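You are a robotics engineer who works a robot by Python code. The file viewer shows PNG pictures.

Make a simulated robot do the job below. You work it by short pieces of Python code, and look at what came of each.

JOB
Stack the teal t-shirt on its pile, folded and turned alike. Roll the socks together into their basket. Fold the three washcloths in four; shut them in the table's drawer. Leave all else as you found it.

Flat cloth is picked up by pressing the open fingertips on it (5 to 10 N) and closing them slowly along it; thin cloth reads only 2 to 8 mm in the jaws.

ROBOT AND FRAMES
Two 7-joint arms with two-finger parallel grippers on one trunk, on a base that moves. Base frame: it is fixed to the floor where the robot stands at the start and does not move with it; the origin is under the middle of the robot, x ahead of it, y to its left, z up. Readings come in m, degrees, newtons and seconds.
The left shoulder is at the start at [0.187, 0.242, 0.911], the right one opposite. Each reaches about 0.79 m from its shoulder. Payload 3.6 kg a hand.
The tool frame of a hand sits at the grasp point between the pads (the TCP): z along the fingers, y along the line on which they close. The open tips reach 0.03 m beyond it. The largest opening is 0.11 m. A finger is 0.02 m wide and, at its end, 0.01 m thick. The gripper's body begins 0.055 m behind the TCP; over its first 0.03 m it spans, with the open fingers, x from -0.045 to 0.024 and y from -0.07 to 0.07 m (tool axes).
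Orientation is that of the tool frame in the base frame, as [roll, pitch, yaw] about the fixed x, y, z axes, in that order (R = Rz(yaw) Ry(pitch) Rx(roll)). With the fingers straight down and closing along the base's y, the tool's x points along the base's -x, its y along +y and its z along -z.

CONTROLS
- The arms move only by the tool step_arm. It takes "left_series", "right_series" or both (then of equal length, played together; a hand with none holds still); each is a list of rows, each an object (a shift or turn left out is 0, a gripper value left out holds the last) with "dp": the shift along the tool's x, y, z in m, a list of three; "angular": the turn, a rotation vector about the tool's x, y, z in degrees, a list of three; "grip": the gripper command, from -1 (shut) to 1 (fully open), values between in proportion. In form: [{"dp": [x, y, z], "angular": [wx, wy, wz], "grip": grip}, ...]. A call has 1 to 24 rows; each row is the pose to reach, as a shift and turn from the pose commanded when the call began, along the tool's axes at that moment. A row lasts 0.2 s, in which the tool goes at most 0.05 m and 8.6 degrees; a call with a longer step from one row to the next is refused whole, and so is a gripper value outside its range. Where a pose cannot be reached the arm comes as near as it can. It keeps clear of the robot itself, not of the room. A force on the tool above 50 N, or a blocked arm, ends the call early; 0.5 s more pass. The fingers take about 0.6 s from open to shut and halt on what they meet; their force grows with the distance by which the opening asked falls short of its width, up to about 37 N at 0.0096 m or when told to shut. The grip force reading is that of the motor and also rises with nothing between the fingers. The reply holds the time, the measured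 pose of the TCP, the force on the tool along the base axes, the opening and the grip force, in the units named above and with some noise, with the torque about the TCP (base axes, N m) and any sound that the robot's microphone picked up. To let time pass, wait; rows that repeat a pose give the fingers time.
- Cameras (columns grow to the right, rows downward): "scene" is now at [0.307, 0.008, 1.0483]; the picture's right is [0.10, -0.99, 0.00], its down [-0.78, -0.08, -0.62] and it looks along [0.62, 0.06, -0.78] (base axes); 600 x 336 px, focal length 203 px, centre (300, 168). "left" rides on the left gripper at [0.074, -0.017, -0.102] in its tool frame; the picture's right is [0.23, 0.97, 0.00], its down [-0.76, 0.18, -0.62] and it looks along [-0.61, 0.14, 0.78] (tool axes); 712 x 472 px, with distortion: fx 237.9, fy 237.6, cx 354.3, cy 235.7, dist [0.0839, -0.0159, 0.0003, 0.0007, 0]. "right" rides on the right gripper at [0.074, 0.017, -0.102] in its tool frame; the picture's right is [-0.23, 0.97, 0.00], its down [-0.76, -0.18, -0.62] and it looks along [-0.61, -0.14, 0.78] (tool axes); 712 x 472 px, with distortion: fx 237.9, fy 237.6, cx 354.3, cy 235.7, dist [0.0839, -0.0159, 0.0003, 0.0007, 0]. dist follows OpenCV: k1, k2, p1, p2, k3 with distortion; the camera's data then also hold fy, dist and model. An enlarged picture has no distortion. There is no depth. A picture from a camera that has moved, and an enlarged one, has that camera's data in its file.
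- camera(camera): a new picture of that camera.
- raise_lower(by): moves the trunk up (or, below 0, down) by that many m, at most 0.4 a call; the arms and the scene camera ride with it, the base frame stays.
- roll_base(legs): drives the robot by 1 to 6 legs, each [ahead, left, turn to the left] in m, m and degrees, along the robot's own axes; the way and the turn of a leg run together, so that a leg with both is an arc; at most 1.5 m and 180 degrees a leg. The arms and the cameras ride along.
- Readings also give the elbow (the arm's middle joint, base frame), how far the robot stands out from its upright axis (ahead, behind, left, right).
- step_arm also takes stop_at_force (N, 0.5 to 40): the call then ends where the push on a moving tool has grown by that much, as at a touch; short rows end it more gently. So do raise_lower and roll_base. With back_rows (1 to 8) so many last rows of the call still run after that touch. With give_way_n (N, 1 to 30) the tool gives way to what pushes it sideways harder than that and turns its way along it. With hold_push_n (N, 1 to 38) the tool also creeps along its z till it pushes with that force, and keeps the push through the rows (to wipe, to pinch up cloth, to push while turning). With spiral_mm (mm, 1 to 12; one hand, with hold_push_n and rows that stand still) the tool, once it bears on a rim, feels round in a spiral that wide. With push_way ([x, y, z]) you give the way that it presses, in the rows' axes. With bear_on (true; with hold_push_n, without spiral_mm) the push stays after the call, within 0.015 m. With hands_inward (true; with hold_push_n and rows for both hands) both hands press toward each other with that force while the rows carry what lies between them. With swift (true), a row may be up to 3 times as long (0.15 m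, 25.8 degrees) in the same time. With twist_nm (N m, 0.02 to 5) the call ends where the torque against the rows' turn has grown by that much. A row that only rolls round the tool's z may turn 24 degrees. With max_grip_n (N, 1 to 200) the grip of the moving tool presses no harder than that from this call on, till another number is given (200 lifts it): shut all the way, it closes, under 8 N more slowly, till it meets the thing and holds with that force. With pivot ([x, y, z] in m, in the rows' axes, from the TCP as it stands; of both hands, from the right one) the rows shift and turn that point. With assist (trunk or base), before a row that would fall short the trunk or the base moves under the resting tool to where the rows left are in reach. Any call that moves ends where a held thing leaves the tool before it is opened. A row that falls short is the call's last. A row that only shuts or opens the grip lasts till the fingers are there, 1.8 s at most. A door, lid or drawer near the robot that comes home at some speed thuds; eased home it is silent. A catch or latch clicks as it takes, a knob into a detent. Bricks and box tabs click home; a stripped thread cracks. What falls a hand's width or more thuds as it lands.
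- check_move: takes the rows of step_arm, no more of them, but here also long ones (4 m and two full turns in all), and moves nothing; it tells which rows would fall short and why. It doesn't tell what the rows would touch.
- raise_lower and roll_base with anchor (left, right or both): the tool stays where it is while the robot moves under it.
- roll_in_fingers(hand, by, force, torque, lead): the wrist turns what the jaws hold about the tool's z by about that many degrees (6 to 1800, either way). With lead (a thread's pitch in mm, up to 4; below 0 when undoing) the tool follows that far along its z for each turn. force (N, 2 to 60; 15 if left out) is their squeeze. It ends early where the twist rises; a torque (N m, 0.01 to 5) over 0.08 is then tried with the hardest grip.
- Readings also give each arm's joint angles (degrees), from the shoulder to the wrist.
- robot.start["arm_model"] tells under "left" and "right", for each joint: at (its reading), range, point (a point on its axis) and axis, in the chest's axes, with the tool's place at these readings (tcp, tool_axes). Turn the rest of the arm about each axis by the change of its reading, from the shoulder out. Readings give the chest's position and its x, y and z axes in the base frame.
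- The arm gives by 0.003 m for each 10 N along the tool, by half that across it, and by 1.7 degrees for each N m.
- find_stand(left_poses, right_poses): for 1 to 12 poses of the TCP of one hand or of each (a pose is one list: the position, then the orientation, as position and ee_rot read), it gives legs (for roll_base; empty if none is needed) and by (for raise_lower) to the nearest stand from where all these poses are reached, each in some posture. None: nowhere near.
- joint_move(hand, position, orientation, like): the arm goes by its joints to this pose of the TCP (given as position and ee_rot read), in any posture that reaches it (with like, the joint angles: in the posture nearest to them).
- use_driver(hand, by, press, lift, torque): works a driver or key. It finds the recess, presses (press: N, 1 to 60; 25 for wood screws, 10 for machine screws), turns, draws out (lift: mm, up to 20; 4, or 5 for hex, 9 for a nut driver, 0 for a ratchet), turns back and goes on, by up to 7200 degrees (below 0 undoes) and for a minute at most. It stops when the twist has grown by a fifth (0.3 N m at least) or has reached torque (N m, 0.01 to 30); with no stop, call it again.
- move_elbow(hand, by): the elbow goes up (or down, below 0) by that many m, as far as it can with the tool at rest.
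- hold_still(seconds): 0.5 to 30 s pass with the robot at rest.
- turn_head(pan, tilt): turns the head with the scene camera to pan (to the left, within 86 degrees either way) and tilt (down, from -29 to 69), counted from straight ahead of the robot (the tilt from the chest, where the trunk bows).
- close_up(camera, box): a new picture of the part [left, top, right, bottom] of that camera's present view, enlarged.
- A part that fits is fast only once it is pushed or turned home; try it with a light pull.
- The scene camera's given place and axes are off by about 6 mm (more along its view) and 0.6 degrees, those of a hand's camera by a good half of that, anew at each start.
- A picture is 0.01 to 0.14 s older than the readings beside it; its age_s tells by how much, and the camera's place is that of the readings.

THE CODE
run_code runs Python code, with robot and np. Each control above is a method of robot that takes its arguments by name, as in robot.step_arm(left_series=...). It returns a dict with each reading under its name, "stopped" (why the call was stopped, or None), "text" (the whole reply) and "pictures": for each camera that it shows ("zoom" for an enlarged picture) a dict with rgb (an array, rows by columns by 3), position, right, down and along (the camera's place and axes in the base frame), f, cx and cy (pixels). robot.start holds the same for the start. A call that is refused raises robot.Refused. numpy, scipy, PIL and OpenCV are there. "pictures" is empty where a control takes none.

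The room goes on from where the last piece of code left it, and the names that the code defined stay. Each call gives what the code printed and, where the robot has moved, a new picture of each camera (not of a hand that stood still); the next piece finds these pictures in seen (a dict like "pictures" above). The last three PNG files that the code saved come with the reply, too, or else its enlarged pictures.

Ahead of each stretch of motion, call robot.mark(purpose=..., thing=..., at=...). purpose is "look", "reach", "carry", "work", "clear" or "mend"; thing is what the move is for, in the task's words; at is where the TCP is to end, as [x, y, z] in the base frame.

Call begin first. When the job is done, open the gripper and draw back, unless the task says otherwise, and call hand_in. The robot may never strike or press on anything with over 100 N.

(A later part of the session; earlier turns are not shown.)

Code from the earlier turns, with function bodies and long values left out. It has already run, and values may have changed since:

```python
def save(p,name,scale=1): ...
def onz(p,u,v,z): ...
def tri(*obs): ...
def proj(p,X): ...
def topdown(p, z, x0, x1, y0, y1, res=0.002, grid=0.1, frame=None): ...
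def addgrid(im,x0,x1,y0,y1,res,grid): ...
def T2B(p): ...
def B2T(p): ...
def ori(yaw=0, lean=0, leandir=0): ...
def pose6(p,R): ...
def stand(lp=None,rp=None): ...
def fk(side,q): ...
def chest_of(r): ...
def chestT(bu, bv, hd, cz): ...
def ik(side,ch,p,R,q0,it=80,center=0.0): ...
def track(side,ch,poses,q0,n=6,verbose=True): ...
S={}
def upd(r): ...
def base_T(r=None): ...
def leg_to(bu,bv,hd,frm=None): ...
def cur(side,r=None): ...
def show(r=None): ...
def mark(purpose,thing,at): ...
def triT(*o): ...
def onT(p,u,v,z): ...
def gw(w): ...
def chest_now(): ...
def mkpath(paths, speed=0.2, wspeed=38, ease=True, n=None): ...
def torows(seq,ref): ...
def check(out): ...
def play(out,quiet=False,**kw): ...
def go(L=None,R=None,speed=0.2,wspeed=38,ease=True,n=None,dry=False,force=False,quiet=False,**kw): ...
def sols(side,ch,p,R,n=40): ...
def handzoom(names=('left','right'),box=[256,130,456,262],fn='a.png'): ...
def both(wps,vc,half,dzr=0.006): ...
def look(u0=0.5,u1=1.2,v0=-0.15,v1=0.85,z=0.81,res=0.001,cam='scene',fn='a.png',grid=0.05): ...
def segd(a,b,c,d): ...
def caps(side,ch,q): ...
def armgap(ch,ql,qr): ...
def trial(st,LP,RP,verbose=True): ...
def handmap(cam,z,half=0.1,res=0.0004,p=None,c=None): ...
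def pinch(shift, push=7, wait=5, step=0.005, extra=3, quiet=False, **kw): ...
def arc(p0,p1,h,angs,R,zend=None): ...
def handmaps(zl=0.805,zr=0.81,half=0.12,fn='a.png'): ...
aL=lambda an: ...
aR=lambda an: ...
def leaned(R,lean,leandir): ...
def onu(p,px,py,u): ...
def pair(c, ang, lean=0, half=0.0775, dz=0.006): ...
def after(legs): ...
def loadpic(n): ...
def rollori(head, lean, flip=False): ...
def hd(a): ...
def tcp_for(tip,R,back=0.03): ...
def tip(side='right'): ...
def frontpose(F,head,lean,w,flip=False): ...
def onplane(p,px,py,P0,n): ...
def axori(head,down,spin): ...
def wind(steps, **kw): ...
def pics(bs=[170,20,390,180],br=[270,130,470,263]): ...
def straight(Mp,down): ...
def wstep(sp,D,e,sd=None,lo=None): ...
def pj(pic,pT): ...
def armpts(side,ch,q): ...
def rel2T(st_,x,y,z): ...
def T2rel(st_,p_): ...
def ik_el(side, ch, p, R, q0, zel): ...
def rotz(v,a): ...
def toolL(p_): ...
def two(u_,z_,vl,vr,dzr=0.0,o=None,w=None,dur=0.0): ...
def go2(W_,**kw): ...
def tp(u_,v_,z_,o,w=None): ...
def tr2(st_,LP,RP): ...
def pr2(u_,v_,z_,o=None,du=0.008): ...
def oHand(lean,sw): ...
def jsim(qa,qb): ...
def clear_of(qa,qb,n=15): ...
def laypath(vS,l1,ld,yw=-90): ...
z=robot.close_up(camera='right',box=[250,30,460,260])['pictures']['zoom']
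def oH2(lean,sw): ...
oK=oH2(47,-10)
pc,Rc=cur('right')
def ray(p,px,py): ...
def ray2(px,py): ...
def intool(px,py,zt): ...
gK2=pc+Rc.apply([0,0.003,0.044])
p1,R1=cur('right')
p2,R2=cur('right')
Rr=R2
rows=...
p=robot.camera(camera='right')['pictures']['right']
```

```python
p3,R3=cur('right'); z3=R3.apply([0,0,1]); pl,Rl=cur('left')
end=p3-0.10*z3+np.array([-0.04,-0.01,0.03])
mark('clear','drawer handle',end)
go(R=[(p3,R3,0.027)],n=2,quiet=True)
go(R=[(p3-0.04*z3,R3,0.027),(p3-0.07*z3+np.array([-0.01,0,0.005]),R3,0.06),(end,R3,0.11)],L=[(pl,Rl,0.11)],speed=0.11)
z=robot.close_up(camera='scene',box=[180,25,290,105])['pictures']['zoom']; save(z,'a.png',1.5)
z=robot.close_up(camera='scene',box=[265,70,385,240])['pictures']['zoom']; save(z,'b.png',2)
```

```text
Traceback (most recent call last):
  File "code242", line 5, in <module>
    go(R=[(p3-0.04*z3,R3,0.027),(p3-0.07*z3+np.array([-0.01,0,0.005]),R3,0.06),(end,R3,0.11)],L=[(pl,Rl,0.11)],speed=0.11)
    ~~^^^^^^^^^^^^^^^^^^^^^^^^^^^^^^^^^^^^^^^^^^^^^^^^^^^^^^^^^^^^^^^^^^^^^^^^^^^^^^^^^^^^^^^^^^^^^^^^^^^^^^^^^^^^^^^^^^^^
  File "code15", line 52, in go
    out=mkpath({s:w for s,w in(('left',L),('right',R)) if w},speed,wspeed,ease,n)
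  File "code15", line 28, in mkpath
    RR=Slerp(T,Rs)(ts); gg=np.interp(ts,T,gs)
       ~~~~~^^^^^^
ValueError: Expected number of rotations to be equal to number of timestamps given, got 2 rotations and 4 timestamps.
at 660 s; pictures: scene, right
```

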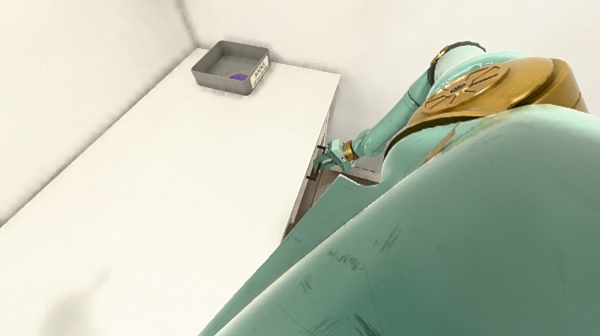

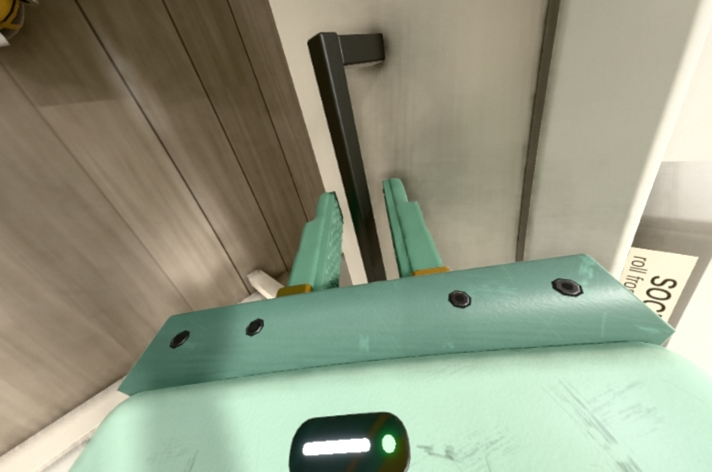

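```python
go(R=[(p3-0.04*z3,R3,0.027),(p3-0.07*z3+np.array([-0.01,0,0.005]),R3,0.06),(end,R3,0.11)],L=[(pl,Rl,0.06),(pl,Rl,0.085),(pl,Rl,0.11)],speed=0.11)
z=robot.close_up(camera='scene',box=[180,25,290,105])['pictures']['zoom']; save(z,'a.png',1.5)
z=robot.close_up(camera='scene',box=[265,70,385,240])['pictures']['zoom']; save(z,'b.png',2)
pL=robot.camera(camera='left')['pictures']['left']; save(pL,'c.png',1.5)
```

```text
t 661.7 stopped: None base [  0.371   0.281 -22.1  ] chest z 1.217
  left [0.8323 0.4315 0.9985] z [-0.  0. -1.] x [-0.15 -0.99 -0.  ] F [ 0.6 -0.4  0. ] w 0.11 gf 0.1 q [107, 73, -107, 128, -122, 99, -53]
  right [ 0.3999 -0.2693  0.8151] z [ 0.74  0.17 -0.66] x [-0.13  0.99  0.11] F [-0.4 -1.   0.2] w 0.1097 gf 0.0 q [40, 97, -109, 98, 33, 44, 99]
  >> left joints allow a turn about the tool's z of: [120.0, -230.0]
  >> right joints allow a turn about the tool's z of: [70.0, -290.0]
at 662 s; pictures: scene, right, left, a.png, b.png, c.png
```

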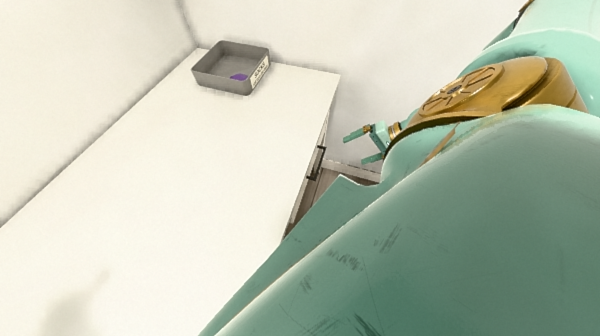

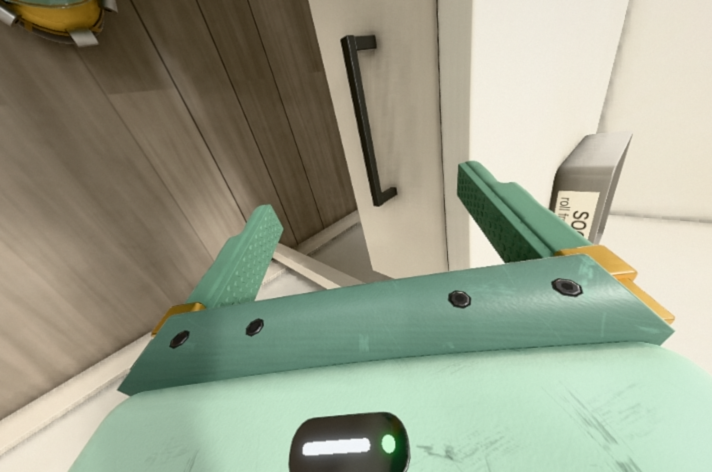

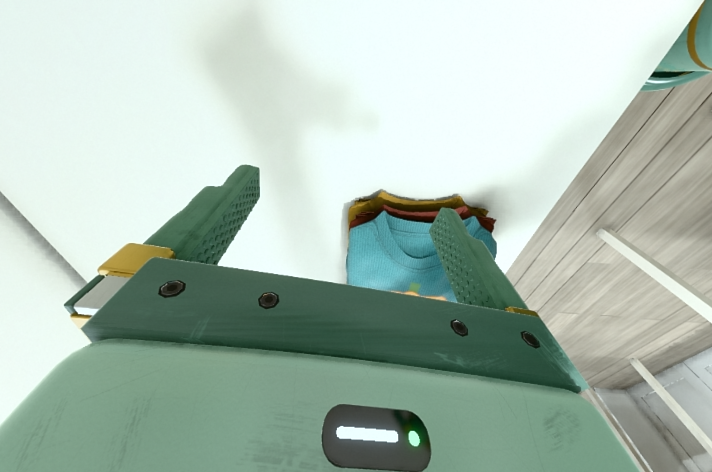

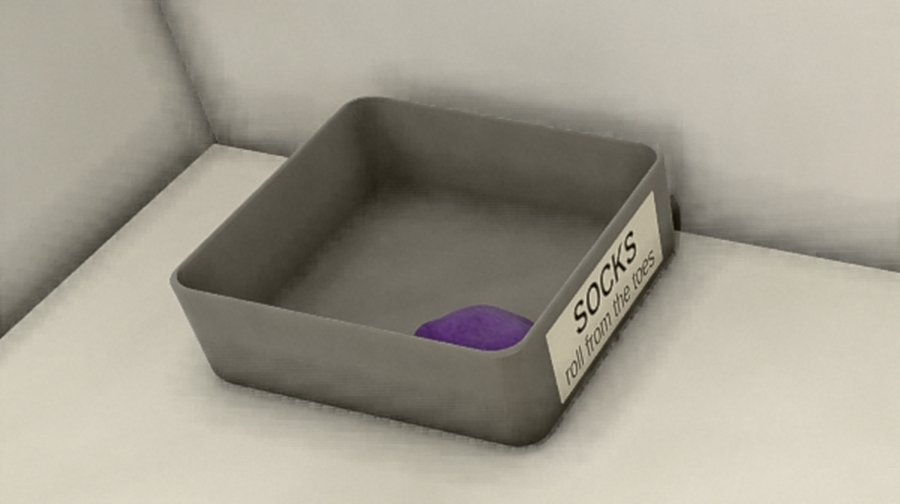

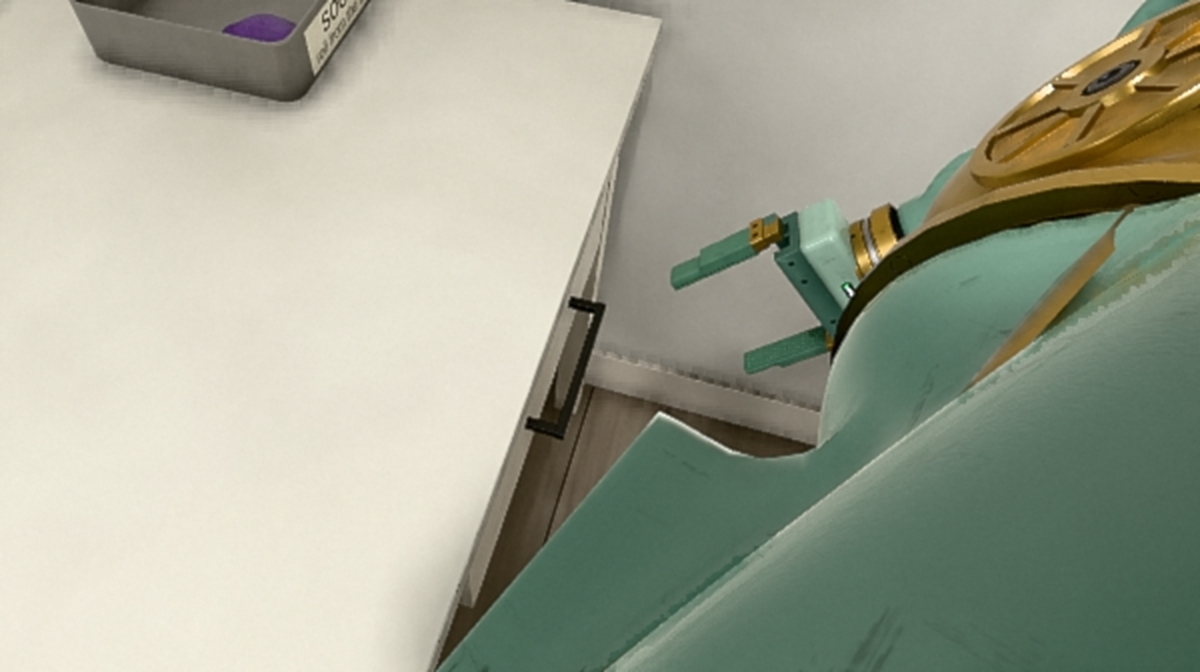

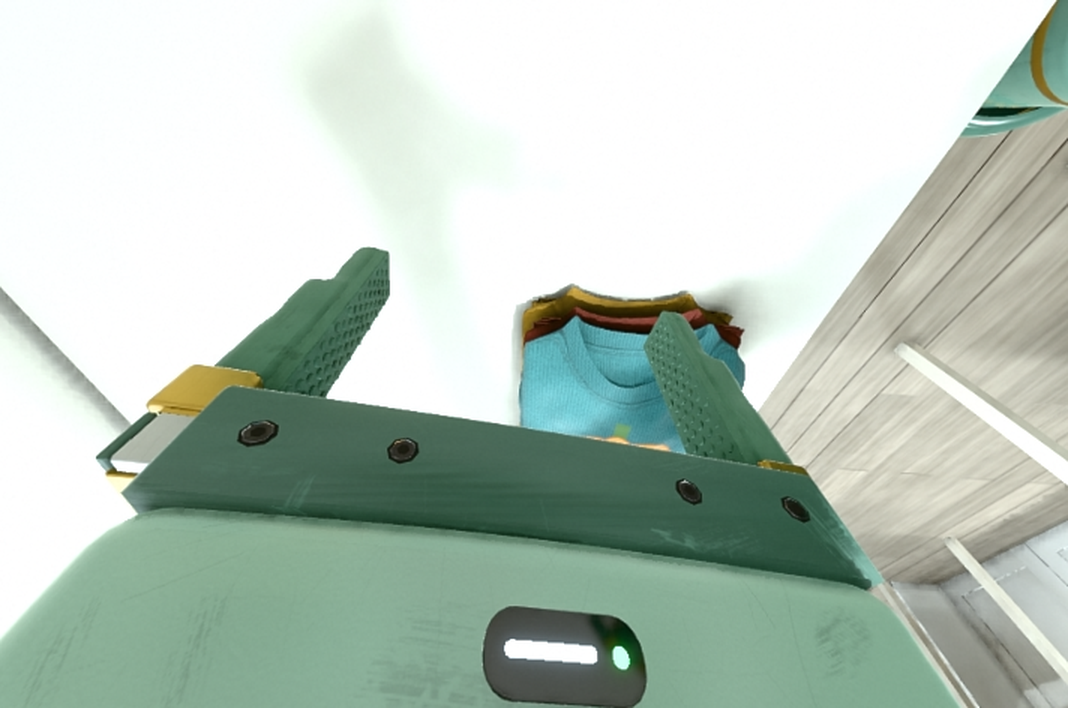

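Request:
hand_in()

```text
Handed in.
```

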